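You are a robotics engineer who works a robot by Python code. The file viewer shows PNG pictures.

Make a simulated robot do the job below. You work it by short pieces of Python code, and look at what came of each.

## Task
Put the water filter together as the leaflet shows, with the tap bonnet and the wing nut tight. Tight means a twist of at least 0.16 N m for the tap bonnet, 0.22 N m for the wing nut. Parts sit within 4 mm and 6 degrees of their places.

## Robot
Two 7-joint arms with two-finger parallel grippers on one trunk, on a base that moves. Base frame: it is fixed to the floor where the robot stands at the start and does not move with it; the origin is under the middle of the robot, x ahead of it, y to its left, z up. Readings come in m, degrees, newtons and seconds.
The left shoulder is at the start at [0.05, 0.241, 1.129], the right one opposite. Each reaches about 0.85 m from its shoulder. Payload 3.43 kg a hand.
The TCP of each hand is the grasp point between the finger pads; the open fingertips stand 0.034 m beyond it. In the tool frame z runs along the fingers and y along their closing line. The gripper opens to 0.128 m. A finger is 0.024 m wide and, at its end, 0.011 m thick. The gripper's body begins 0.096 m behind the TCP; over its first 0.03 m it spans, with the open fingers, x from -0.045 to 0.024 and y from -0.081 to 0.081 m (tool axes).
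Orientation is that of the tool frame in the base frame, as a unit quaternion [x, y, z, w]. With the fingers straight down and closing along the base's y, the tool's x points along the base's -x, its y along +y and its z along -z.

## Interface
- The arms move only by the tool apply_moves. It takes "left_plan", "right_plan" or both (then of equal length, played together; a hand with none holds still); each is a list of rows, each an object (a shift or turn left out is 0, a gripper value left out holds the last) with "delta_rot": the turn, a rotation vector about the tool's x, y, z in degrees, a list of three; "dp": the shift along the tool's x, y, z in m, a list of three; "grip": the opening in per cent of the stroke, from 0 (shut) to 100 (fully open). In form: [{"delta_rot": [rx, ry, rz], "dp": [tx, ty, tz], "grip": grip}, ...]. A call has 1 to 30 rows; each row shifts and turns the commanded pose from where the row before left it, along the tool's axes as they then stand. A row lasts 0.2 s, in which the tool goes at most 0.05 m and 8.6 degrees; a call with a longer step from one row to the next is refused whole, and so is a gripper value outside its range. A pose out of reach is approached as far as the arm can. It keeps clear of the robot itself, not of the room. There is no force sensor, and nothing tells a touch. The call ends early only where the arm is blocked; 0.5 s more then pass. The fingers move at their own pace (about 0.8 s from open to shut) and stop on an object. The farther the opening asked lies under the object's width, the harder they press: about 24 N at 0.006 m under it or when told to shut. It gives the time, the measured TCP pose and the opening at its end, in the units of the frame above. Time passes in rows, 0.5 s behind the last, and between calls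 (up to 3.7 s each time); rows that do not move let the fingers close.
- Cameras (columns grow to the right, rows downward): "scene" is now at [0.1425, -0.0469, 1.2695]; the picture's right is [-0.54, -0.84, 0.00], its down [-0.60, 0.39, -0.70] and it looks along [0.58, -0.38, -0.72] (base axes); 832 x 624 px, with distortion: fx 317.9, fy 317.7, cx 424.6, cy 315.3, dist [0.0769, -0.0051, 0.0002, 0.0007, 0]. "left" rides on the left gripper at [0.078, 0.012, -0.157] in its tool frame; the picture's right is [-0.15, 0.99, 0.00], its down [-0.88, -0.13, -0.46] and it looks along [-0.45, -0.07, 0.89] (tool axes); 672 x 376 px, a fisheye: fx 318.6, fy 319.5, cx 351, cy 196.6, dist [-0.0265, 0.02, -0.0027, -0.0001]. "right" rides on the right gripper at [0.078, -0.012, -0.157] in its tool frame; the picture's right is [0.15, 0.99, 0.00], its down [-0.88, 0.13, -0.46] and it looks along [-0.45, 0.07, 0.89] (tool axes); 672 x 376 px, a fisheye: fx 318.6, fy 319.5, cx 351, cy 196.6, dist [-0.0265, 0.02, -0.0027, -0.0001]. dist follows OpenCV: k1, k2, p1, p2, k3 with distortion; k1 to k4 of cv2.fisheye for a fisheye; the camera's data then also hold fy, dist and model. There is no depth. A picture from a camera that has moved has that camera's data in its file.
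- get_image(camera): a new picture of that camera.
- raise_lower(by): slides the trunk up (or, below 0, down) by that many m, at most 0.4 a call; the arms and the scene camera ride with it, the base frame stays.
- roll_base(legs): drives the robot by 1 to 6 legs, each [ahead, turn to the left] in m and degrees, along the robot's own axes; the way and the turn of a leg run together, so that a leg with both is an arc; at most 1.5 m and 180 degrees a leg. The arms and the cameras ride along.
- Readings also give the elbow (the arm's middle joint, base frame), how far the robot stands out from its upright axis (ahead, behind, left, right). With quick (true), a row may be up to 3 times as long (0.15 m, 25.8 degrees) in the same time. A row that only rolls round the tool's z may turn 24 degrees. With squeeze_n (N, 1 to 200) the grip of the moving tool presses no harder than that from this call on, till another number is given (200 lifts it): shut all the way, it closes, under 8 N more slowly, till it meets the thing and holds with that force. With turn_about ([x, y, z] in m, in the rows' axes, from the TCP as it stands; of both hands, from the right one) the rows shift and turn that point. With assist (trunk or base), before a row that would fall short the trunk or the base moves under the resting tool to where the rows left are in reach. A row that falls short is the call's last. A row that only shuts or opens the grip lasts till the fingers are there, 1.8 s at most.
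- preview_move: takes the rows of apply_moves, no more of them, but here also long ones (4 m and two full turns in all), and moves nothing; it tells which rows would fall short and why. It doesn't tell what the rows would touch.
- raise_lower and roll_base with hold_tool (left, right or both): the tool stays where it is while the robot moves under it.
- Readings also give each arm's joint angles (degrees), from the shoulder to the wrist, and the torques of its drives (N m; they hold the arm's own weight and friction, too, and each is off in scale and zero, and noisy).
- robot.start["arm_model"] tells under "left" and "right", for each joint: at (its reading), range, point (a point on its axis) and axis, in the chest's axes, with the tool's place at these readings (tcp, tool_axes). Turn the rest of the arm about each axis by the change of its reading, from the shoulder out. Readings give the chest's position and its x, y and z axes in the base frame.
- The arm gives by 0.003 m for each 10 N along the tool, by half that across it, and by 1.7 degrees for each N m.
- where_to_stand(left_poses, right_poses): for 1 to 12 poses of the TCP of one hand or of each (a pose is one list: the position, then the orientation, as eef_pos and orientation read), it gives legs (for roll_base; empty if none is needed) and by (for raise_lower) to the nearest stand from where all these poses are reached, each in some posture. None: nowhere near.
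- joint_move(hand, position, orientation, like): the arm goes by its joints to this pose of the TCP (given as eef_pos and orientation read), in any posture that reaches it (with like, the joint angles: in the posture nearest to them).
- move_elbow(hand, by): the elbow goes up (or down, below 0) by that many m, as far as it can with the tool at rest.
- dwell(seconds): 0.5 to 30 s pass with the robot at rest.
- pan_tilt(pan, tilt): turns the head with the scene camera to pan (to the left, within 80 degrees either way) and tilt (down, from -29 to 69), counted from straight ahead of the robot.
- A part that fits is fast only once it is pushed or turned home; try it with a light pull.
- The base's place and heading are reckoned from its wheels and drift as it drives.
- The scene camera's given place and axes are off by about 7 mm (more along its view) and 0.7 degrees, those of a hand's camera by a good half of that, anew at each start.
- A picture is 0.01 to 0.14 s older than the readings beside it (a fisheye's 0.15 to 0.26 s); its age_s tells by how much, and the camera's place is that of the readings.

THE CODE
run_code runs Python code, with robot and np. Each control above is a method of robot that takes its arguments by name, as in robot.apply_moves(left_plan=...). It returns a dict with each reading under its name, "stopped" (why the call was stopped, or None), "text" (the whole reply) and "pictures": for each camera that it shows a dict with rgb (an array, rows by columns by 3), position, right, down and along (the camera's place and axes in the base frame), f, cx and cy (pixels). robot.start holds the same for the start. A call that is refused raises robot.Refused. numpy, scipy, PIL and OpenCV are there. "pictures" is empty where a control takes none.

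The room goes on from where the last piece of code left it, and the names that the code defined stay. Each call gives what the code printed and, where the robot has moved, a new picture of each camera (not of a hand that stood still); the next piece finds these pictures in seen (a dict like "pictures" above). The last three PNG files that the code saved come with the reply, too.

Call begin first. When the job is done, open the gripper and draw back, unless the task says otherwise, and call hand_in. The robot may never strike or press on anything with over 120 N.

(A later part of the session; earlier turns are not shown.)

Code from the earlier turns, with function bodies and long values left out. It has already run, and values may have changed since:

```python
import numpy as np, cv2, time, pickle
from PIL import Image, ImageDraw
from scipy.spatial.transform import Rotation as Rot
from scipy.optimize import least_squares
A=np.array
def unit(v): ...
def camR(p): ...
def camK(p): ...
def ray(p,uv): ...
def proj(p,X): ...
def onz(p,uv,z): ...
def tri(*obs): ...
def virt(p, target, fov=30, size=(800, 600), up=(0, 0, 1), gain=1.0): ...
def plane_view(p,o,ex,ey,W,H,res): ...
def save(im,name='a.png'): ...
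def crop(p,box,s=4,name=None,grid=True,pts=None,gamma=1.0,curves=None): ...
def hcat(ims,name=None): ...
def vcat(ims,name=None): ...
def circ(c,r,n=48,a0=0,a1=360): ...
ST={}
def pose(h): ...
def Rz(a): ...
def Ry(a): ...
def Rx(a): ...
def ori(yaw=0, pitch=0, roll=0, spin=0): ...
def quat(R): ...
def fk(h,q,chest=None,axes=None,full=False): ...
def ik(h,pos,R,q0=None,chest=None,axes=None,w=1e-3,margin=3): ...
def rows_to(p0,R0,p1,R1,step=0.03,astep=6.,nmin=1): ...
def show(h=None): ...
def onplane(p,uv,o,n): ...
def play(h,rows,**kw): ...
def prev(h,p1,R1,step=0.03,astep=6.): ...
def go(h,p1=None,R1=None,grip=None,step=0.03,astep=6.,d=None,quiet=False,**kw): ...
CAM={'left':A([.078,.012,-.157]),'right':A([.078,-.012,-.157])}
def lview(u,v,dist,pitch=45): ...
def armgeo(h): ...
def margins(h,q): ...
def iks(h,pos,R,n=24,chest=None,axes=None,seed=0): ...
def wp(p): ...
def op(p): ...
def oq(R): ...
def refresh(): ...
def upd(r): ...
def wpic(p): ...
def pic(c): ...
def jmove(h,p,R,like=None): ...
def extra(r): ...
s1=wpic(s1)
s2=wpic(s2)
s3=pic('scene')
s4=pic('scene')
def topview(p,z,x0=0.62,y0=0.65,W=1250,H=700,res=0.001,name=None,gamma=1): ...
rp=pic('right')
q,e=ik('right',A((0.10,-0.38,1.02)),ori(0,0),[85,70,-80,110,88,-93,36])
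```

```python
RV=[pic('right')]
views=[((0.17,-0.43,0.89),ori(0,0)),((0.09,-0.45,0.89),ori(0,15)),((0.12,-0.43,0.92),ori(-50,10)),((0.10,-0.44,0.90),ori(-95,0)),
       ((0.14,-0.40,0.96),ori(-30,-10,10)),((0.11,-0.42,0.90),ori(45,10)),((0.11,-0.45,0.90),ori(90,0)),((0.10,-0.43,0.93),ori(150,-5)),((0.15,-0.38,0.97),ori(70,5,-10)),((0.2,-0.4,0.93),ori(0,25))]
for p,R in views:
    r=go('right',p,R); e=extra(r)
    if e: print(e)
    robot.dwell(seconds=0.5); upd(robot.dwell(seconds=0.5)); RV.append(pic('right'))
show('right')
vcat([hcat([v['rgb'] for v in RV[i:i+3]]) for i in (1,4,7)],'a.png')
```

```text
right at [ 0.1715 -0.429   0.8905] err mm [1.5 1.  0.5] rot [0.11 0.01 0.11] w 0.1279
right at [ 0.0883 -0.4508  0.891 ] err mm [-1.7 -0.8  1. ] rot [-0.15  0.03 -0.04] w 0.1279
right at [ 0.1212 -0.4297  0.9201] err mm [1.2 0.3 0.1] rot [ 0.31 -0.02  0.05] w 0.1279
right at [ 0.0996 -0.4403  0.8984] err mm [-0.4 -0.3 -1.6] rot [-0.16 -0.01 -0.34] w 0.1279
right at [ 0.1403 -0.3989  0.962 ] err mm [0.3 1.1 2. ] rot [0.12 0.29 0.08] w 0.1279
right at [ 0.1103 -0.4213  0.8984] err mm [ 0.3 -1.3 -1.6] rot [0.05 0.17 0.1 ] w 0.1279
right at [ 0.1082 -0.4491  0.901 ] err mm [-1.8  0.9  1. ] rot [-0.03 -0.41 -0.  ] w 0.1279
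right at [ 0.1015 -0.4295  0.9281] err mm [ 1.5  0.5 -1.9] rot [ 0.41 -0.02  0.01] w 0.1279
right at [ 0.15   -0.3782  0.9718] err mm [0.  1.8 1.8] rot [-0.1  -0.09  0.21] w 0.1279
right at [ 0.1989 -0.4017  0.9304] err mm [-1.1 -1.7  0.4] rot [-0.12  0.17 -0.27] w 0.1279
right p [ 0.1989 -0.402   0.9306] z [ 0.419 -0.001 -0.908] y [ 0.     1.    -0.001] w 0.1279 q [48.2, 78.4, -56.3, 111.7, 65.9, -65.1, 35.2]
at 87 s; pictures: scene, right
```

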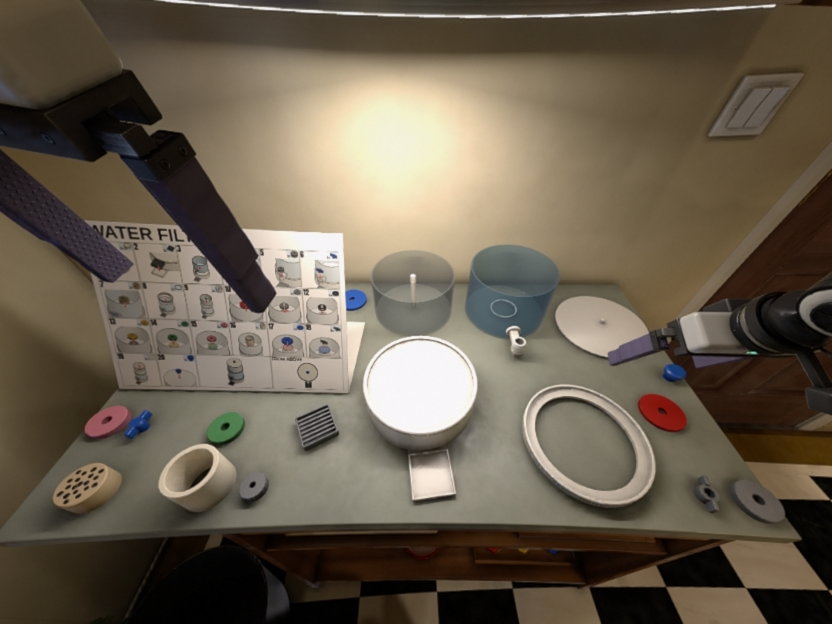

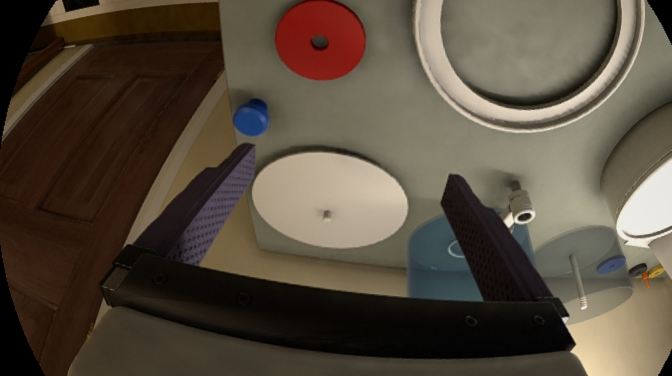

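View /workdir/runs/start0/a.png

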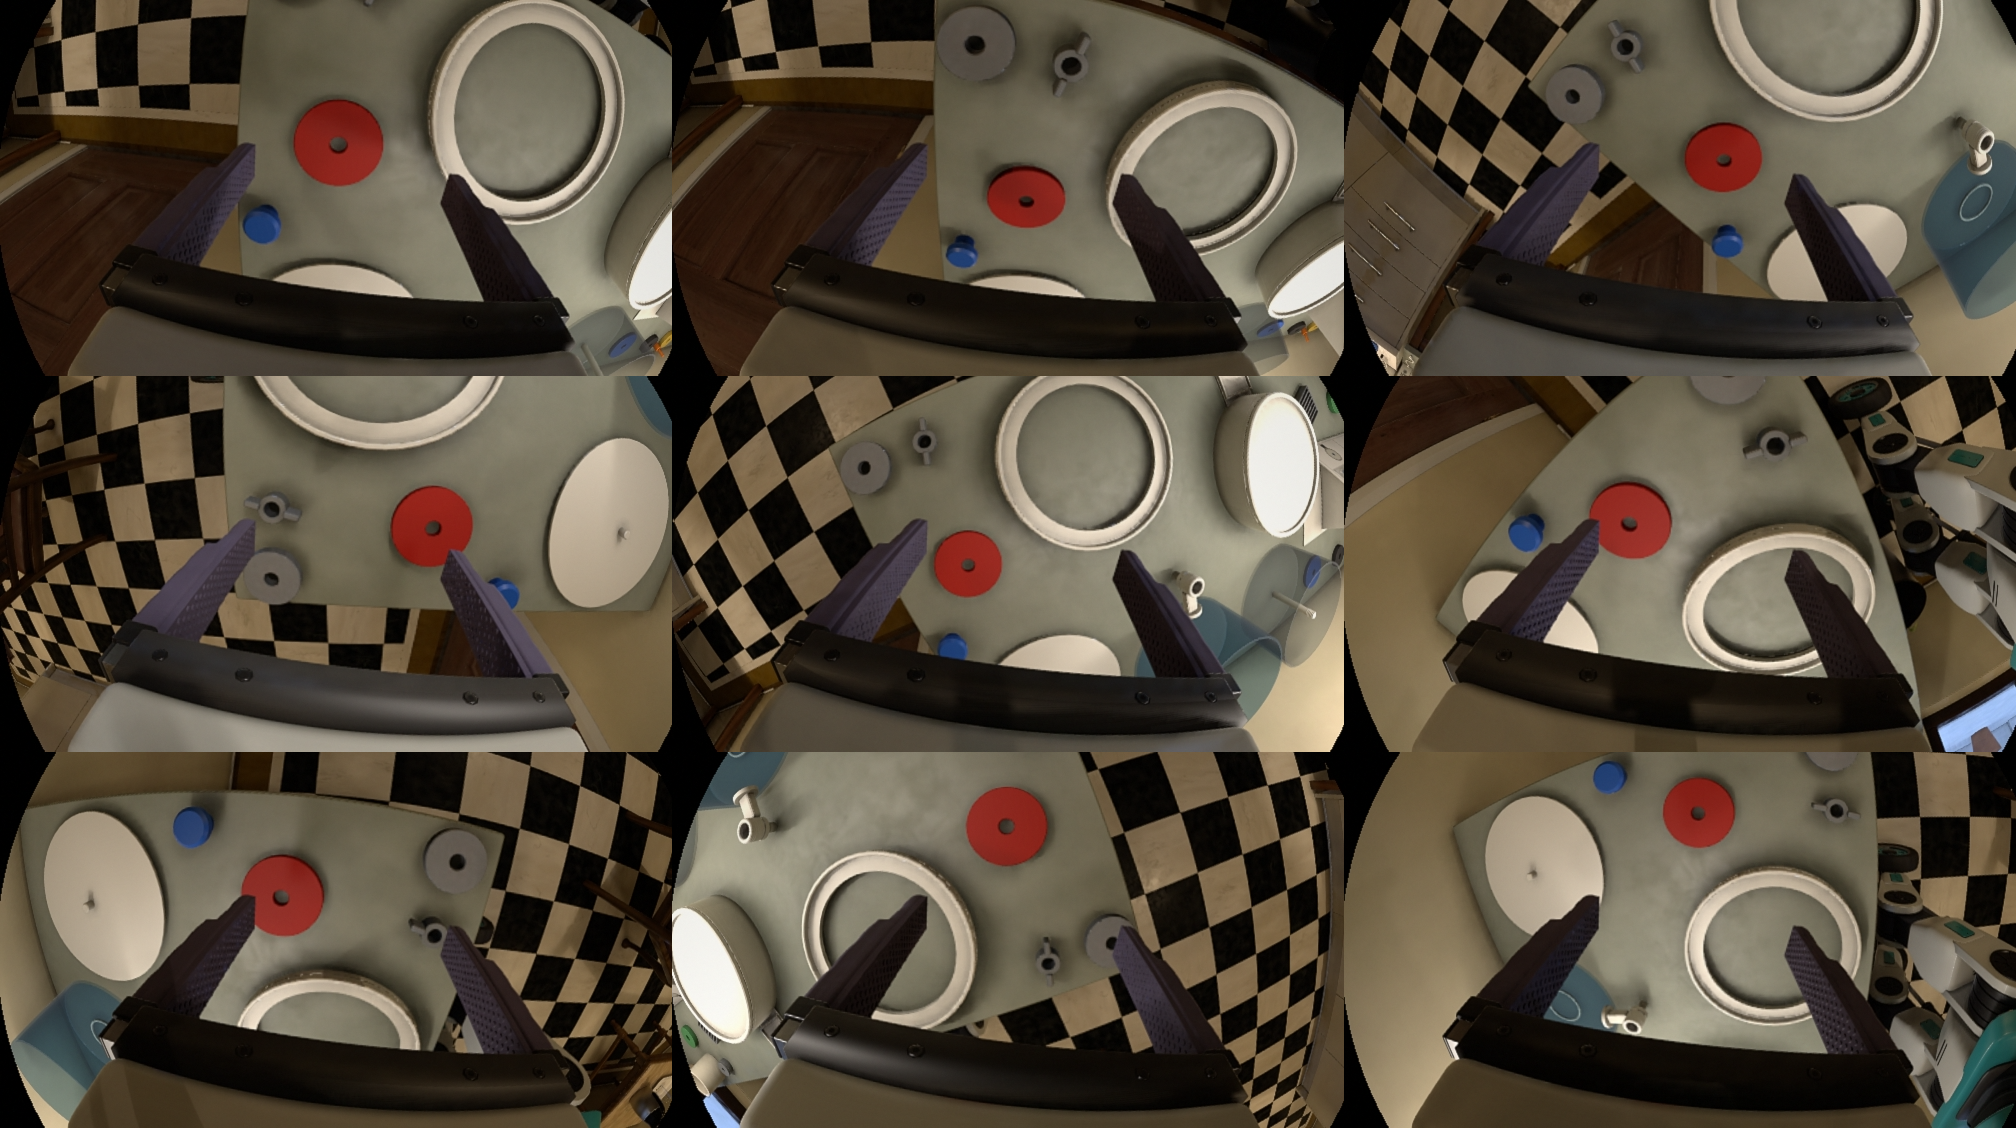

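```python
def rd(tag):
    p,R=pose('right'); pf,Rf=fk('right',ST['right_joint angles'])
    print(tag,(p*1000).round(1),np.degrees(Rot.from_matrix(R@ori(0,25).T).as_rotvec()).round(2),'fk',(pf*1000).round(1),ST['chest position'])
for i in range(4):
    play('right',[{}]); rd('zero')
for i in range(3):
    play('right',[{'dp':[0,0.002,0]}]); rd('+2')
for i in range(3):
    play('right',[{'dp':[0,-0.002,0]}]); rd('-2')
for i in range(3):
    play('right',[{'dp':[0,0.02,0]},{'dp':[0,-0.02,0]},{},{}]); rd('there and back')
print(ST['last']['text'])
```

```text
zero [ 198.9 -402.   930.6] [-0.06  0.2  -0.01] fk [ 199.7 -401.6  928. ] [-0.2831  0.0003  1.211 ]
zero [ 198.9 -402.   930.5] [-0.06  0.2  -0.01] fk [ 199.7 -401.6  928. ] [-0.2831  0.0003  1.211 ]
zero [ 198.9 -402.   930.5] [-0.06  0.2  -0.01] fk [ 199.7 -401.6  928. ] [-0.2831  0.0003  1.211 ]
zero [ 198.9 -402.   930.5] [-0.06  0.2  -0.01] fk [ 199.7 -401.6  928. ] [-0.2831  0.0003  1.211 ]
+2 [ 199.1 -399.   930.7] [-0.06  0.2  -0.01] fk [ 199.6 -399.4  929. ] [-0.2831  0.0003  1.211 ]
+2 [ 198.7 -397.2  929.2] [-0.11 -0.06 -0.16] fk [ 200.1 -397.4  928.1] [-0.2831  0.0003  1.211 ]
+2 [ 200.  -396.4  929. ] [-0.11 -0.06 -0.16] fk [ 200.  -396.4  928. ] [-0.2831  0.0003  1.211 ]
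-2 [ 198.7 -398.6  930.2] [-0.11 -0.06 -0.16] fk [ 198.7 -397.3  928.5] [-0.2832  0.0003  1.211 ]
-2 [ 198.  -400.8  931.2] [-0.11 -0.06 -0.16] fk [ 199.  -399.8  928.5] [-0.2832  0.0002  1.211 ]
-2 [ 199.5 -402.8  930.8] [-0.06  0.2  -0.01] fk [ 199.9 -401.5  928.1] [-0.2832  0.0002  1.211 ]
there and back [ 199.9 -399.9  928.2] [-0.06  0.2  -0.01] fk [ 200.6 -402.1  927.7] [-0.2831  0.0006  1.211 ]
there and back [ 201.2 -403.5  930.4] [-0.06  0.2  -0.01] fk [ 200.8 -403.5  928.2] [-0.2831  0.0006  1.211 ]
there and back [ 200.3 -402.5  929.8] [-0.06  0.2  -0.01] fk [ 200.7 -401.6  927.7] [-0.2831  0.0006  1.211 ]
time: 94.4
left_eef_pos: [0.5183, -0.1634, 1.2007]
left_orientation: [0.252, 0.964, -0.023, 0.084]
left_width: 0.128
left_joint angles: [120.6, 52.4, -79.6, 118.0, -64.3, 104.4, -123.8]
left_joint torques: [12.06, -3.56, 4.98, -2.76, -0.11, 0.15, -0.03]
left_elbow: [0.4579, 0.134, 1.3227]
right_eef_pos: [0.4861, -0.7814, 0.9298]
right_orientation: [0.125, 0.969, -0.028, 0.213]
right_width: 0.1279
right_joint angles: [47.3, 78.1, -55.2, 111.4, 65.9, -65.3, 34.9]
right_joint torques: [6.54, 8.92, 4.42, 1.67, -0.23, 0.33, 0.03]
right_elbow: [0.0965, -0.8228, 1.1698]
right joints allow a turn about the tool's z of: [140.0, -200.0]
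trunk travel left (down, up): [-0.38, 0.021]
robot x, y, heading: [0.1191, -0.2697, -14.5]
stands out: [0.508, 0.28, 0.538, 0.606]
chest position: [0.1208, -0.2689, 1.211]
chest axes: [[0.9683, -0.2499, -0.0001], [0.2499, 0.9683, -0.0002], [0.0001, 0.0002, 1.0]]
head pan, tilt: [0.0, 45.1]
at 94 s; pictures: scene
```

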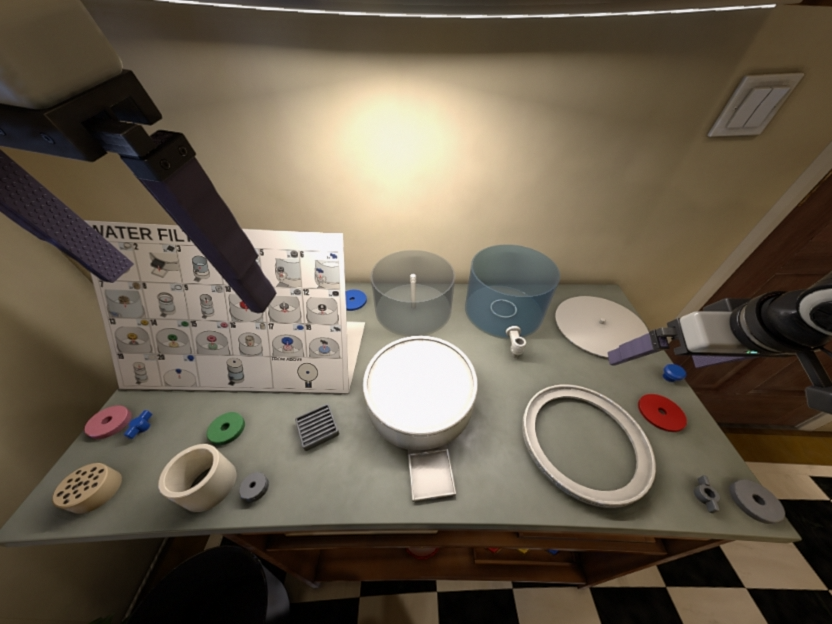

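```python
for v in RV:
    p,R=v['tcp']; print((R.T@(v['position']-p)*1000).round(1), np.degrees(Rot.from_matrix(R.T@camR(v)).as_rotvec()).round(2))
for i in range(4):
    play('right',[{'dp':[0,0.02,0]},{'dp':[0,-0.02,0]},{},{}]); v=pic('right'); 
    print((v['position']*1000).round(1),v['along'],(v['tcp'][0]*1000).round(1), end=' ')
    g=cv2.cvtColor(v['rgb'],cv2.COLOR_RGB2GRAY).astype(np.float32)[0:140,220:450]
    if i==0: g0=g
    print(np.round(cv2.phaseCorrelate(g0,g,cv2.createHanningWindow(g.shape[::-1],cv2.CV_32F))[0],2))
```

```text
[  76.5  -13.5 -156. ] [-22.29 -19.2   79.92]
[  77.8  -14.2 -157.8] [-22.38 -19.1   79.9 ]
[  75.4  -13.4 -155.4] [-22.27 -19.29  79.96]
[  74.9  -12.6 -155.8] [-22.25 -19.26  80.09]
[  76.6  -11.3 -156.9] [-22.3  -19.36  79.91]
[  77.4  -12.1 -156.6] [-22.34 -19.11  80.08]
[  77.9  -11.3 -156.7] [-22.28 -19.3   79.86]
[  79.   -11.2 -155.8] [-22.5  -19.41  79.92]
[  78.8   -9.7 -156.8] [-22.37 -19.3   79.92]
[  79.9  -11.5 -157. ] [-22.37 -19.2   79.82]
[  77.7  -12.6 -155.8] [-22.34 -19.36  80.01]
[  63.9 -415.5 1039.4] [ 0.7829  0.0645 -0.6189] [ 199.3 -403.1  929.7] [0. 0.]
[  63.3 -417.2 1039.8] [ 0.7827  0.0629 -0.6192] [ 198.6 -404.9  930. ] [1.63 0.77]
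[  64.4 -416.8 1041.6] [ 0.7833  0.0636 -0.6184] [ 200.4 -404.1  931.7] [ 1.91 -2.35]
[  65.4 -418.2 1040.3] [ 0.7832  0.0645 -0.6185] [ 202.  -404.8  931.2] [ 1.79 -2.5 ]
at 98 s; pictures: scene
```

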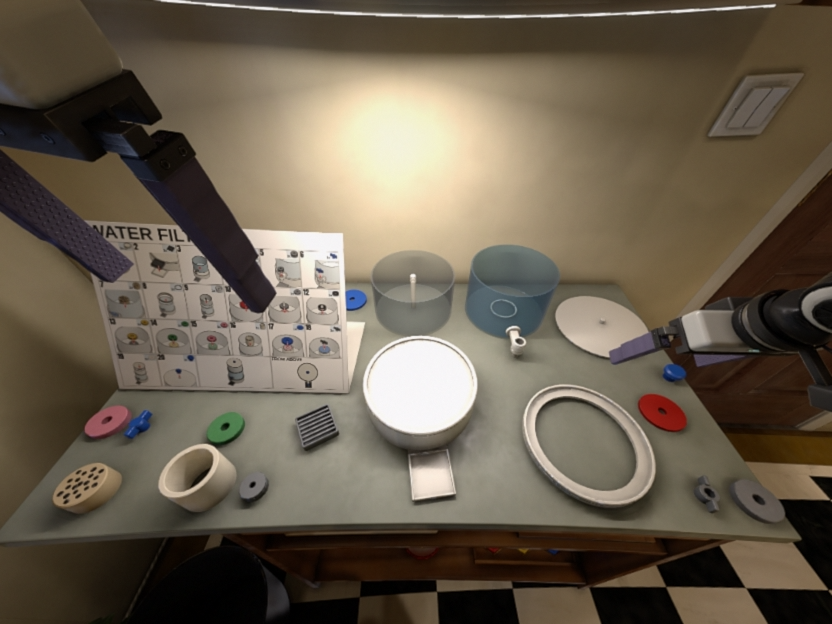

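```python
def redc(v):
    a=v['rgb'].astype(float)[0:100,260:380]; m=np.clip((a[...,0]-a[...,1]-20)/40,0,1)
    yy,xx=np.mgrid[0:100,260:380]; return A([(m*xx).sum(),(m*yy).sum()])/m.sum()
v0=pic('right'); X0=onz(v0,redc(v0),0.81)
def rep(tag):
    v=pic('right'); X=onz(v,redc(v),0.81); Xf=onz(v0,redc(v),0.81)
    print(tag,'true shift(xy eq)',((X0-Xf)[:2]*1000).round(2),'cam',((v['position']-v0['position'])*1000).round(1),'tcp',((v['tcp'][0]-v0['tcp'][0])*1000).round(1),'meas err',((X-X0)[:2]*1000).round(2))
for i in range(6):
    play('right',[{'dp':[0,0.02,0]},{'dp':[0,-0.02,0]},{},{}]); rep('tb')
for i in range(3):
    play('right',[{},{}]); rep('0 ')
for i in range(6):
    play('right',[{'dp':[0,0.0005,0]},{}]); rep('+.5')
for i in range(6):
    play('right',[{'dp':[0,-0.001,0]},{}]); rep('-1')
```

```text
tb true shift(xy eq) [-3.93  0.45] cam [-5.3  2.8  0. ] tcp [-5.1  1.2 -1. ] meas err [-0.58  2.24]
tb true shift(xy eq) [-3.51  1.33] cam [-3.6  2.8 -0.9] tcp [-3.4  2.4 -1.6] meas err [-0.42  1.76]
tb true shift(xy eq) [-3.59  1.95] cam [-3.3  3.2 -1.1] tcp [-3.1  2.8 -1.8] meas err [-0.15  1.64]
tb true shift(xy eq) [-3.65  1.19] cam [-2.3  2.8 -2.3] tcp [-4.2  2.4 -2.1] meas err [0.72 2.02]
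tb true shift(xy eq) [-3.45  0.04] cam [-3.4  2.5 -0.7] tcp [-4.5  1.4 -1.6] meas err [-0.06  2.53]
tb true shift(xy eq) [-0.42  2.14] cam [-0.3  3.6  0.6] tcp [-1.3  3.2  0.1] meas err [1.04 1.38]
0  true shift(xy eq) [-0.46  2.31] cam [-0.6  3.6  0.4] tcp [-1.7  3.  -0.1] meas err [0.6  1.06]
0  true shift(xy eq) [-0.48  2.4 ] cam [-0.6  3.6  0.4] tcp [-1.7  3.  -0.1] meas err [0.62 0.99]
0  true shift(xy eq) [-0.47  2.42] cam [-0.6  3.6  0.4] tcp [-1.7  3.  -0.1] meas err [0.64 0.98]
+.5 true shift(xy eq) [-0.72  2.47] cam [-0.8  4.6 -0.8] tcp [-1.7  2.5 -0.8] meas err [-0.28  2.35]
+.5 true shift(xy eq) [-0.89  2.63] cam [-1.1  4.7 -1.1] tcp [-2.9  3.8 -1.5] meas err [-0.47  2.27]
+.5 true shift(xy eq) [-1.73  3.53] cam [-1.2  4.5 -1.2] tcp [-2.9  3.7 -1.6] meas err [0.16 1.23]
+.5 true shift(xy eq) [-1.71  3.47] cam [-1.4  5.7 -0.3] tcp [-2.2  5.3 -2.1] meas err [0.4  2.75]
+.5 true shift(xy eq) [-1.74  4.51] cam [-1.8  7.1 -0.2] tcp [-3.   5.8 -1.5] meas err [0.19 2.64]
+.5 true shift(xy eq) [-1.75  5.48] cam [-2.   7.7 -0.7] tcp [-3.6  7.1 -0.1] meas err [-0.33  2.12]
-1 true shift(xy eq) [-1.66  6.16] cam [-1.   6.8 -1.6] tcp [-1.9  6.4  0. ] meas err [0.27 0.98]
-1 true shift(xy eq) [-1.64  4.99] cam [-1.5  6.1 -0.5] tcp [-2.6  5.9 -1. ] meas err [0.3  1.03]
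-1 true shift(xy eq) [-1.53  3.97] cam [-2.1  4.9 -1.8] tcp [-1.7  4.3 -0.5] meas err [-1.1  1.5]
-1 true shift(xy eq) [-2.41  2.22] cam [-2.8  3.5 -0.9] tcp [-2.7  1.6 -0.6] meas err [-1.17  0.95]
-1 true shift(xy eq) [-2.05  1.68] cam [-2.4  1.7 -0.8] tcp [-2.8 -0.2 -1.1] meas err [-0.67  0.09]
-1 true shift(xy eq) [-2.85 -0.7 ] cam [-2.7  1.3 -1.1] tcp [-3.7  0.2 -1.5] meas err [-0.3   2.16]
at 111 s; pictures: scene, right
```

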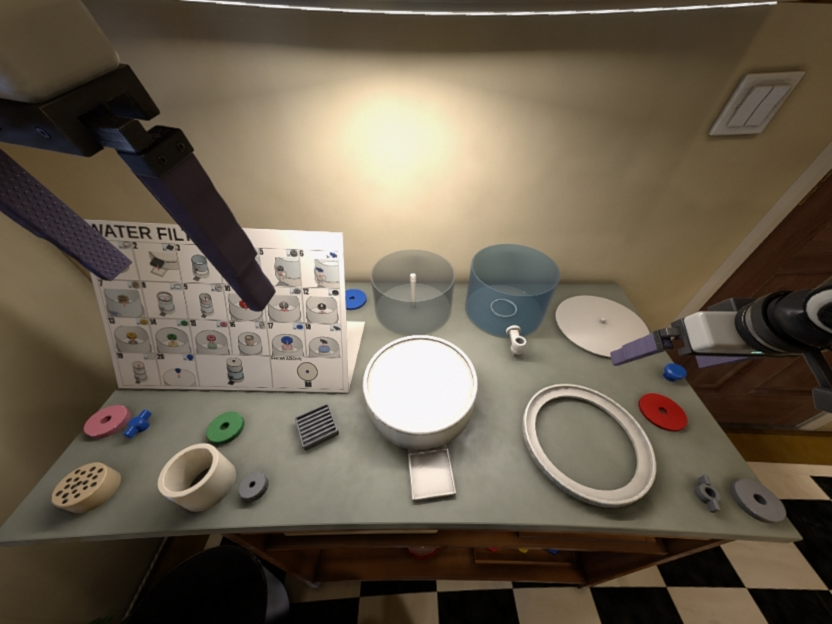

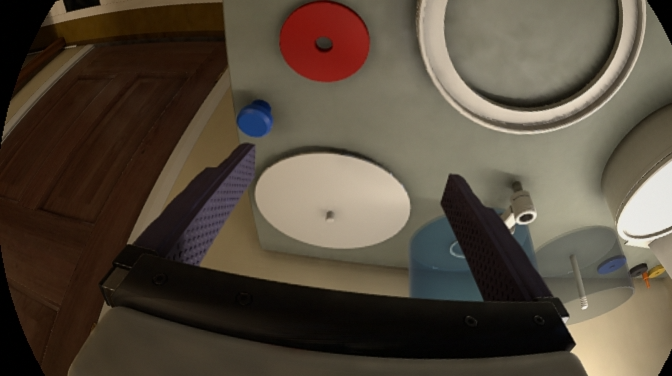

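```python
lib6=r'''
from scipy.ndimage import map_coordinates, gaussian_filter, gaussian_filter1d
def gmask(p,X):
    # True where the line of sight to X is not hidden by own fingers / body
    if 'tcp' not in p: return np.ones(len(X),bool)
    tp,tR=p['tcp']; o=tR.T@(p['position']-tp); d=(X-tp)@tR-o; w=p['w']/2; m=p.get('margin',0.002)
    ok=np.ones(len(X),bool)
    boxes=[((-.012-m,w-m,-.1),(.012+m,w+.013+m,.034+m)),((-.012-m,-w-.013-m,-.1),(.012+m,-w+m,.034+m)),
           ((-.012-m,w-m,-.1),(.012+m,w+.02+m,-.01)),((-.012-m,-w-.02-m,-.1),(.012+m,-w+m,-.01)),((-.05,-.1,-.2),(.026,.1,-.088))]
    for lo,hi in boxes:
        t1=(A(lo)-o)/d; t2=(A(hi)-o)/d
        a=np.minimum(t1,t2).max(1); b=np.maximum(t1,t2).min(1)
        ok&=~((a<b)&(a<1)&(b>0))
    return ok
def sm(p):
    if 'sm' not in p: p['sm']=gaussian_filter(np.sqrt(p['rgb'].astype(np.float32))*16,(0.5,0.5,0))
    return p['sm']
def edges(p,X,T,rng=4.,pol=0,thr=2.5):
    uv=proj(p,X).reshape(-1,2); t=proj(p,X+T*1e-4).reshape(-1,2)-uv; t/=np.linalg.norm(t,axis=1)[:,None]+1e-12
    n=np.c_[t[:,1],-t[:,0]]
    off=np.arange(-rng-1,rng+1.01,0.25); im=sm(p)
    prof=0
    for a in(-1,0,1):
        q=uv[:,None]+n[:,None]*off[None,:,None]+t[:,None]*a
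        prof=prof+np.stack([map_coordinates(im[...,c],[q[...,1],q[...,0]],order=1,mode='nearest') for c in range(3)],-1)/3
    g=gaussian_filter1d(prof,2,axis=1,order=1)*4
    mag=np.linalg.norm(g,axis=2)/1.73
    if pol: mag=mag*(g.sum(2)*pol>0)
    pk=np.zeros_like(mag); pk[:,1:-1]=mag[:,1:-1]*((mag[:,1:-1]>=mag[:,2:])&(mag[:,1:-1]>=mag[:,:-2]))
    sc=pk*np.exp(-.5*(off/rng)**2)*(np.abs(off)<=rng); k=np.clip(sc.argmax(1),1,len(off)-2); i=np.arange(len(k))
    a,b,c=mag[i,k-1],mag[i,k],mag[i,k+1]; dd=np.clip(.5*(a-c)/np.minimum(a-2*b+c,-1e-9),-1,1)
    e=uv+n*(off[k]+dd*.25)[:,None]
    H,W=im.shape[:2]
    ok=(sc.max(1)>0)&(b>thr)&(uv[:,0]>4)&(uv[:,0]<W-5)&(uv[:,1]>3)&(uv[:,1]<H-4)&gmask(p,X)&(((X-p['position'])@p['along'])>0)
    if p['model']=='fisheye': ok&=np.hypot(uv[:,0]-p['cx'],uv[:,1]-p['cy'])<325
    return e,n,ok
def cpts(p,c,r,side,n=48,Rc=None):
    t=np.linspace(0,2*np.pi,n,endpoint=False); Rc=np.eye(3) if Rc is None else Rc
    u0=np.c_[np.cos(t),np.sin(t),0*t]; u=u0@Rc.T; T=np.c_[-np.sin(t),np.cos(t),0*t]@Rc.T
    X=A(c)+r*u; v=p['position']-X; v/=np.linalg.norm(v,axis=1)[:,None]; f=(u*v).sum(1)
    if callable(side): m=side(X,u,f)
    else: m={'all':f>-9,'far':f<-0.0,'near':f>0.0,'far2':f<-0.08,'near2':f>0.08}[side]
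    return u0[m],X[m],T[m]
CAL={'left':np.zeros(6),'right':np.zeros(6),'scene':np.zeros(6)}
def apply_cal(p,c6,dv=None):
    pos,R=p['raw']; q=dict(p)
    pos=pos+R@c6[:3]; R=R@Rot.from_rotvec(c6[3:]).as_matrix()
    if dv is not None: pos=pos+dv[:3]; R=Rot.from_rotvec(dv[3:]).as_matrix()@R
    q['position']=pos; q['right'],q['down'],q['along']=R.T
    return q
def overlay(p,circs,box=None,s=3,gamma=0.8):
    cv=[proj(p,circ(c,r,64)) for c,r in circs]
    if box is None:
        al=np.vstack(cv); H,W=p['rgb'].shape[:2]; box=(max(0,al[:,0].min()-15),max(0,al[:,1].min()-15),min(W,al[:,0].max()+15),min(H,al[:,1].max()+15))
    return crop(p,box,s,pts=np.vstack(cv),gamma=gamma)
def ba(views,par,model,cam=None,rngs=(6,4,2.5,1.5,1.5),free=None,pv=True,verbose=True):
    # par: dict of scalars; model(par)-> list of (centre,r,side[,pol])
    keys=list(par) if free is None else free; par=dict(par); c6=CAL[views[0]['cam']].copy(); dv=np.zeros((len(views),6))
    def mk(i,c6,dv):
        v=views[i]; sm(v); return apply_cal(v,c6 if (cam and v['cam']==cam) else CAL[v['cam']],dv[i])
    if cam: c6=CAL[cam].copy()
    for rng in rngs:
        obs=[]
        for i in range(len(views)):
            v=mk(i,c6,dv); o=[]
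            for j,m in enumerate(model(par)):
                u,X,T=cpts(v,m[0],m[1],m[2],n=int(np.clip(m[1]*1500,24,90)))
                if len(u)==0: continue
                e,n,ok=edges(v,X,T,rng,m[3] if len(m)>3 else 0)
                if ok.sum(): o.append((j,u[ok],e[ok],n[ok]))
            obs.append(o)
        x0=np.r_[[par[k] for k in keys],c6 if cam else [],dv.ravel() if pv else []]*1000
        def unp(x):
            x=x/1000; pr=dict(par); pr.update(zip(keys,x[:len(keys)])); k=len(keys)
            c=x[k:k+6] if cam else c6; k+=6 if cam else 0
            return pr,c,(x[k:].reshape(-1,6) if pv else dv)
        def res(x,split=False):
            pr,c,d=unp(x); ms=model(pr); out=[]; sp={}
            for i,o in enumerate(obs):
                if not o: continue
                v=mk(i,c,d)
                X=np.vstack([A(ms[j][0])+ms[j][1]*u for j,u,e,n in o]); E=np.vstack([e for j,u,e,n in o]); N=np.vstack([n for j,u,e,n in o])
                r=((proj(v,X).reshape(-1,2)-E)*N).sum(1)
                if split:
                    k=0
                    for j,u,e,n in o: sp.setdefault(j,[]).extend(r[k:k+len(u)]); k+=len(u)
                s=max(rng/4,0.35); out.append(np.sign(r)*np.sqrt(np.log1p((r/s)**2))*s/0.8)
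            if split: return sp
            if pv: out.append((d/A([.0007]*3+[.0015]*3)).ravel())
            if cam: out.append(c/A([.005]*3+[.008]*3))
            out.append((x-x0)[:len(keys)]/20)
            return np.concatenate(out)
        s=least_squares(res,x0,method='lm',diff_step=None,max_nfev=15*len(x0)); par,c6,dv=unp(s.x)
    sp=res(s.x,True); cov=np.linalg.pinv(s.jac.T@s.jac); sd=np.sqrt(np.diag(cov))
    if verbose:
        print({k:(round(par[k]*1000,1),round(sd[i],1)) for i,k in enumerate(keys)})
        print('resid',{j:(len(r),round(float(np.median(np.abs(r))),2)) for j,r in sorted(sp.items())})
        if cam: print('cal mm',(c6[:3]*1000).round(2),'deg',np.degrees(c6[3:]).round(2),'sd',sd[len(keys):len(keys)+6].round(2))
        if pv and len(views)>3: print('view noise',(dv[:,:3].std(0)*1000).round(2),np.degrees(dv[:,3:].std(0)).round(2))
    return par,c6,[mk(i,c6,dv) for i in range(len(views))]
'''
open('lib6.py','w').write(lib6); exec(lib6)
uv=[(338,144),(354,200),(379,159),(432,151),(296,188),(285,147),(281,145),(334,74),(354,61),(320,41)]
print(tri(*zip(RV[1:],uv)))
print('grey',tri((RV[0],(261,45)),(RV[2],(302,44)),(RV[3],(228,96)),(RV[4],(271,202)),(RV[7],(457,110))))
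print('nut',tri((RV[0],(317,53)),(RV[2],(399,65)),(RV[3],(282,46)),(RV[4],(272,132)),(RV[6],(431,68))))
print('lidpeg',tri((RV[4],(626,158)),(RV[7],(87,150)),(RV[10],(327,216))))
print('tap',tri((RV[3],(641,142)),(RV[5],(525,211)),(RV[8],(72,79)),(RV[10],(523,217))))
hcat([topview(RV[5],0.81,0.36,-0.15,760,760,0.0005),topview(RV[9],0.81,0.52,-0.15,760,1040,0.0005)],'a.png')
```

```text
(array([ 0.1664, -0.4411,  0.8124]), [3.4, 1.7, 1.2, 1.3, 1.9, 1.4, 1.6, 1.8, 2.6, 3.1])
grey (array([ 0.0321, -0.4948,  0.8175]), [1.7, 2.3, 1.4, 0.8, 0.9])
nut (array([ 0.0363, -0.4308,  0.819 ]), [2.3, 1.8, 2.1, 1.2, 1.7])
lidpeg (array([ 0.3821, -0.4187,  0.8222]), [3.6, 3.4, 2.8])
tap (array([ 0.287 , -0.2134,  0.8587]), [0.6, 1.9, 3.1, 1.0])
at 111 s; pictures: a.png
```

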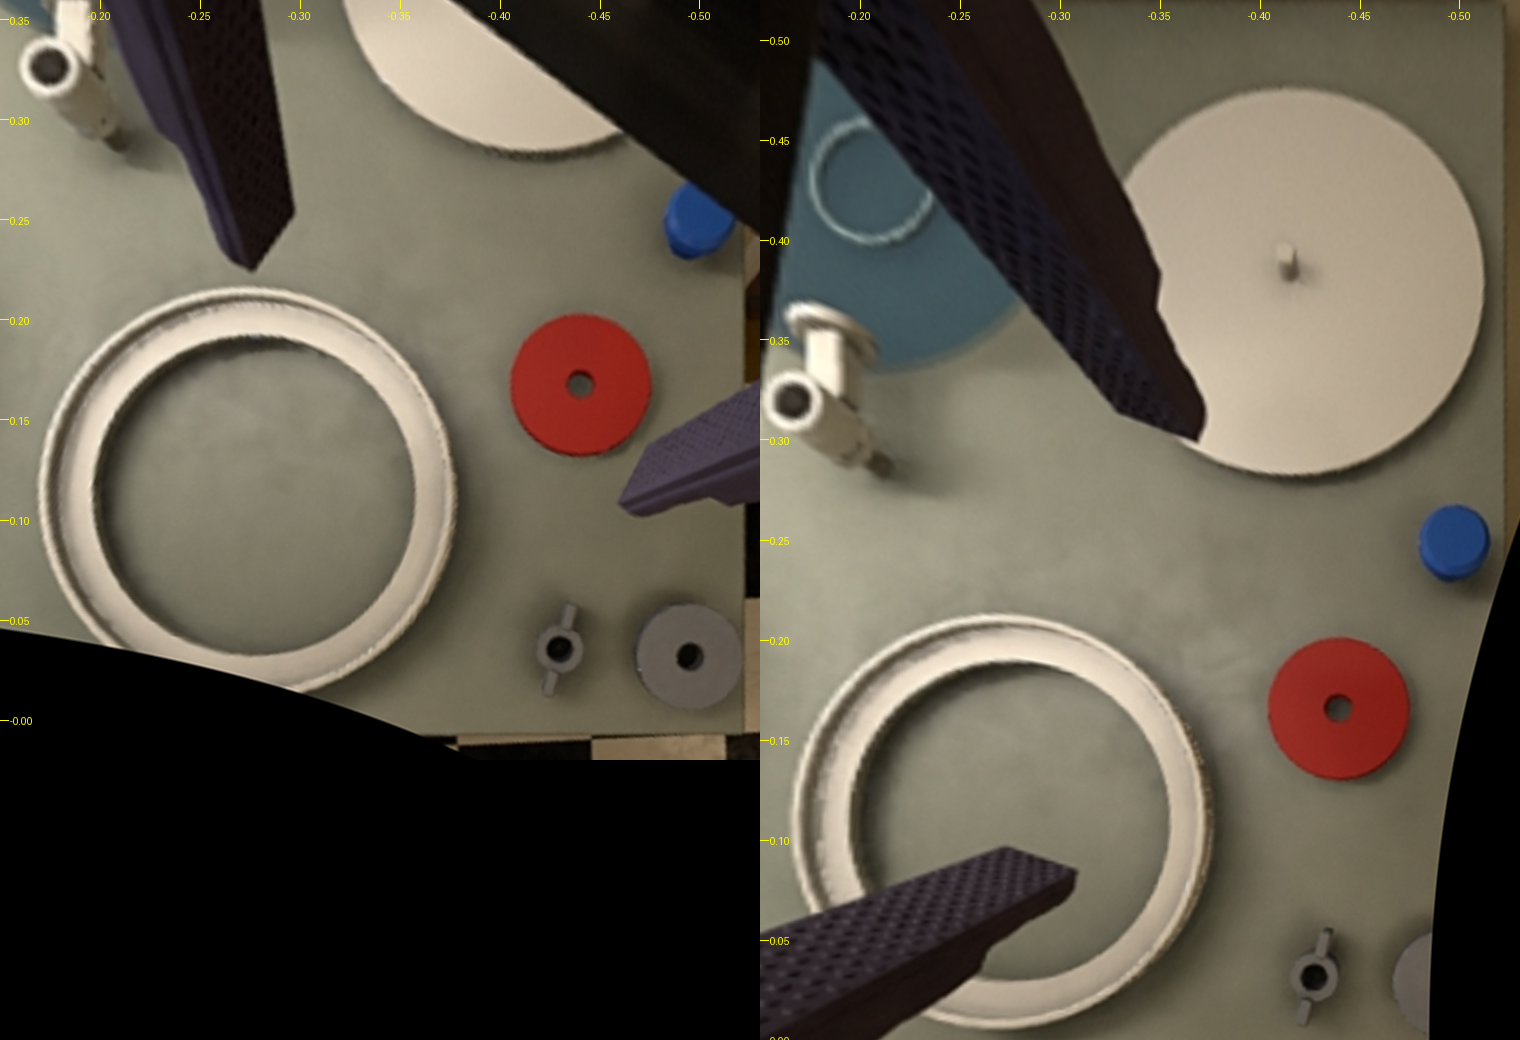

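```python
par=dict(zt=0.804,rx=.1664,ry=-.4411,rz=.812,rr=.035,rh=.007,gx=.0321,gy=-.4948,gz=.817,gr=.026,gh=.007,
         kx=.113,ky=-.277,kz=.825,kr=.099,ki=.079,kiz=.814,lx=.381,ly=-.418,lz=.812,lr=.097,nx=.0363,ny=-.4308,nz=.819,nh=.006)
def model(p):
    return [((p['rx'],p['ry'],p['rz']),p['rr'],'far2'),((p['rx'],p['ry'],p['zt']),p['rr'],'near2'),((p['rx'],p['ry'],p['rz']),p['rh'],'near'),
            ((p['gx'],p['gy'],p['gz']),p['gr'],'far2'),((p['gx'],p['gy'],p['gz']),p['gh'],'all'),
            ((p['kx'],p['ky'],p['kz']),p['kr'],'far2'),((p['kx'],p['ky'],p['kiz']),p['ki'],'near2'),
            ((p['lx'],p['ly'],p['lz']),p['lr'],'all'),((p['nx'],p['ny'],p['nz']),p['nh'],'all')]
t=time.time(); par,c6,vs=ba(RV,par,model,cam='right',rngs=(6,4,3,2,1.5)); print(time.time()-t)
cs=[m[:2] for m in model(par)]
vcat([overlay(vs[i],cs,(180,0,672,300),2) for i in(2,5)],'a.png')
```

```text
{'zt': (np.float64(804.9), np.float64(1.7)), 'rx': (np.float64(167.7), np.float64(0.4)), 'ry': (np.float64(-441.9), np.float64(0.3)), 'rz': (np.float64(809.3), np.float64(1.7)), 'rr': (np.float64(35.7), np.float64(0.2)), 'rh': (np.float64(6.2), np.float64(0.1)), 'gx': (np.float64(31.4), np.float64(0.5)), 'gy': (np.float64(-497.2), np.float64(0.5)), 'gz': (np.float64(815.5), np.float64(1.7)), 'gr': (np.float64(26.0), np.float64(0.2)), 'gh': (np.float64(6.4), np.float64(0.1)), 'kx': (np.float64(108.7), np.float64(0.6)), 'ky': (np.float64(-281.4), np.float64(0.7)), 'kz': (np.float64(821.0), np.float64(1.7)), 'kr': (np.float64(99.1), np.float64(0.5)), 'ki': (np.float64(78.7), np.float64(0.4)), 'kiz': (np.float64(816.4), np.float64(1.7)), 'lx': (np.float64(381.4), np.float64(1.4)), 'ly': (np.float64(-414.9), np.float64(0.9)), 'lz': (np.float64(811.9), np.float64(1.8)), 'lr': (np.float64(97.5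), np.float64(0.5)), 'nx': (np.float64(34.9), np.float64(0.5)), 'ny': (np.float64(-432.1), np.float64(0.4)), 'nz': (np.float64(818.9), np.float64(1.7)), 'nh': (np.float64(6.2), np.float64(0.1))}
resid {0: (302, 0.08), 1: (160, 0.1), 2: (125, 0.13), 3: (120, 0.35), 4: (149, 0.11), 5: (365, 0.54), 6: (200, 0.11), 7: (366, 0.11), 8: (209, 0.17)}
cal mm [ 0.64 -1.93 -3.02] deg [-0.18 -0.1  -0.83] sd [0.41 0.82 1.3  1.1  1.84 2.92]
view noise [0.33 0.44 0.47] [0.02 0.03 0.04]
15.30014944076538
at 111 s; pictures: a.png
```

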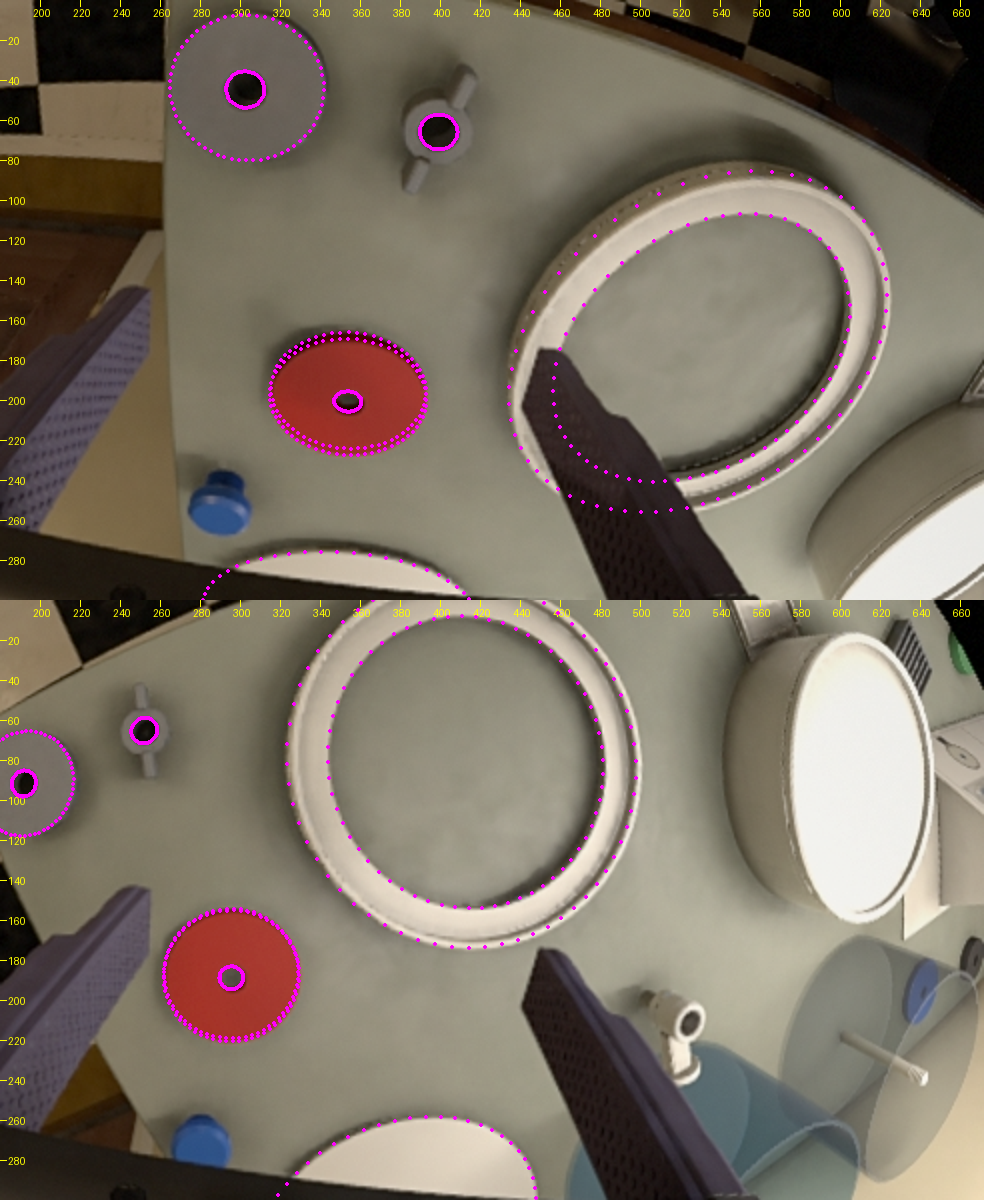

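```python
lib6=lib6.replace("gaussian_filter(np.sqrt(p['rgb'].astype(np.float32))*16,(0.5,0.5,0))","gaussian_filter(p['rgb'].astype(np.float32),(0.5,0.5,0))").replace("[.0007]*3+[.0015]*3","[.00055]*3+[.0006]*3").replace("thr=2.5","thr=2.0")
lib6=lib6.replace("print({k:(round(par[k]*1000,1),round(sd[i],1)) for i,k in enumerate(keys)})","print(' '.join('%s=%.1f(%.1f)'%(k,par[k]*1000,sd[i]) for i,k in enumerate(keys)))")
open('lib6.py','w').write(lib6); exec(lib6)
for v in RV: v.pop('sm',None)
CAL['right']=c6
par,c6,vs=ba(RV,par,lambda p:[m for j,m in enumerate(model(p)) if j not in(5,)],cam='right',rngs=(2,1.5))
CAL['right']=c6
MR={'right':Rot.from_matrix([v['tcp'][1].T@v['raw'][1] for v in RV]).mean().as_matrix()}
print(MR['right'].T, np.mean([v['tcp'][1].T@(v['raw'][0]-v['tcp'][0]) for v in RV],0))
def toolcam(v,c6=None):
    h=v['cam']; q=dict(v); q['raw']=(CAM[h],MR[h]); q=apply_cal(q,CAL[h] if c6 is None else c6); q['tcp']=(np.zeros(3),np.eye(3)); return q
def fingerpts(w):
    P=[]
    for sg in(-1,1):
        for x in(-.012,.012):
            for y in(w/2,w/2+.011):
                P.append((x,sg*y,.034))
            for z in np.arange(-0.06,0.034,0.01): P.append((x,sg*w/2,z))
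    return A(P)
v=RV[4]; tc=toolcam(v); 
hcat([crop(v,(200,125,280,215),8,pts=proj(tc,fingerpts(.128)),gamma=.6),crop(v,(420,155,500,245),8,pts=proj(tc,fingerpts(.128)),gamma=.6)],'a.png')
```

```text
zt=803.8(1.3) rx=167.9(0.3) ry=-441.9(0.2) rz=809.6(1.3) rr=35.8(0.2) rh=6.6(0.1) gx=31.1(0.4) gy=-497.3(0.4) gz=814.8(1.3) gr=26.1(0.1) gh=6.7(0.1) kx=109.0(0.5) ky=-280.6(0.6) kz=821.0(20.0) kr=99.1(20.0) ki=79.3(0.4) kiz=816.6(1.3) lx=381.6(1.1) ly=-415.2(0.7) lz=812.4(1.3) lr=97.4(0.4) nx=34.7(0.4) ny=-431.9(0.3) nz=818.3(1.3) nh=6.5(0.1)
resid {0: (301, 0.08), 1: (160, 0.09), 2: (125, 0.21), 3: (134, 0.37), 4: (149, 0.1), 5: (200, 0.08), 6: (366, 0.1), 7: (209, 0.13)}
cal mm [ 0.58 -2.08 -3.65] deg [-0.24 -0.11 -0.75] sd [0.35 0.67 1.01 1.06 1.49 2.39]
view noise [0.4  0.4  0.33] [0.01 0.01 0.01]
[[ 0.1464  0.9892 -0.0001]
 [-0.8806  0.1303 -0.4556]
 [-0.4507  0.0668  0.8902]] [ 0.0774 -0.0121 -0.1564]
at 111 s; pictures: a.png
```

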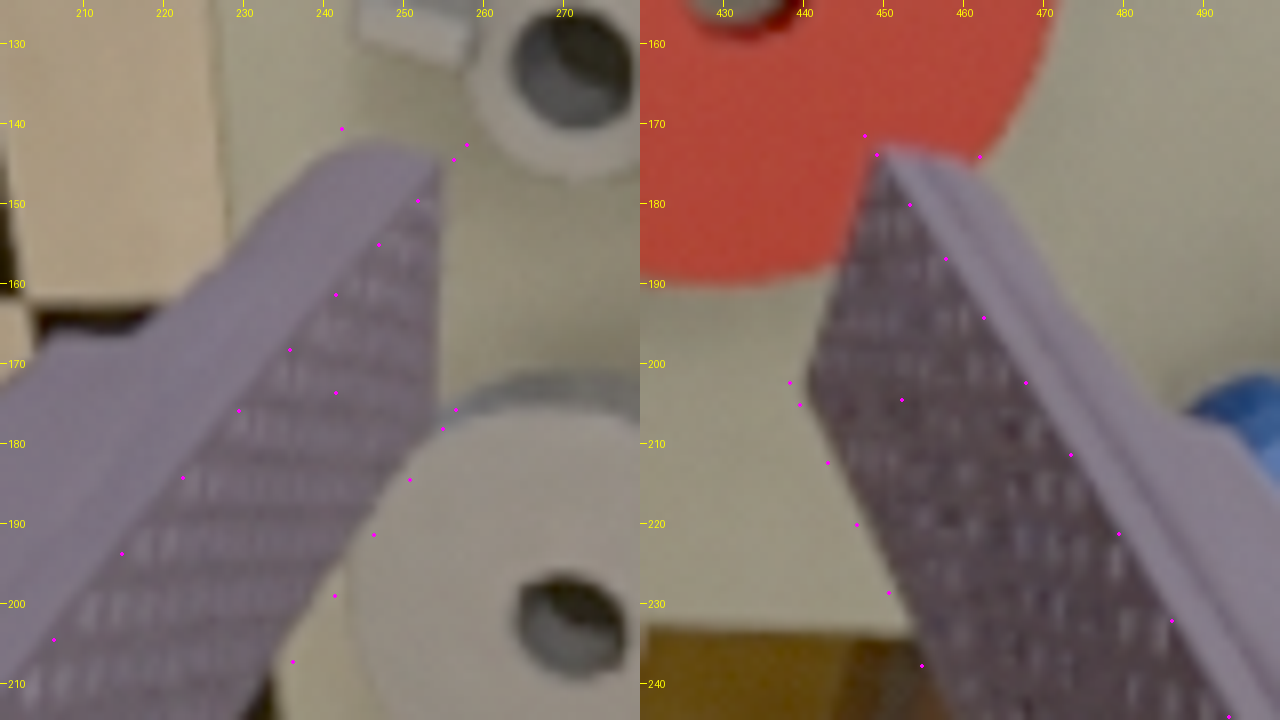

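```python
lib7=r'''
def grip(h,mm=None,n=None,pct=None,wait=1):
    g=pct if pct is not None else float(np.clip(mm/128*100,0,100))
    kw={} if n is None else {'squeeze_n':n}
    r=play(h,[{'grip':g}]+[{}]*wait,**kw); print(h,'width',ST[h+'_width']); return r
def shot(h,t=0.5):
    upd(robot.dwell(seconds=t)); return pic(h)
'''
open('lib7.py','w').write(lib7); exec(lib7)
go('right',(0.115,-0.28,0.93),ori(0,0))
FV=[]
for mm in(128,90,50,10,0):
    grip('right',mm); FV.append(shot('right'))
ims=[]
for v in FV[:4]:
    tc=toolcam(v); w=v['w']; row=[]
    for sg in(-1,1):
        c=proj(tc,(0,sg*w/2,.03)); row.append(crop(v,(c[0]-25,c[1]-25,c[0]+25,c[1]+25),8,pts=proj(tc,fingerpts(w)),gamma=.6))
    ims.append(hcat(row))
vcat([hcat(ims[:2]),hcat(ims[2:])],'a.png')
```

```text
right at [ 0.1131 -0.2817  0.9313] err mm [-1.9 -1.7  1.3] rot [-0.11 -0.01  0.22] w 0.1279
right width 0.1279
right width 0.0901
right width 0.05
right width 0.01
right width 0.0
at 120 s; pictures: scene, right, a.png
```

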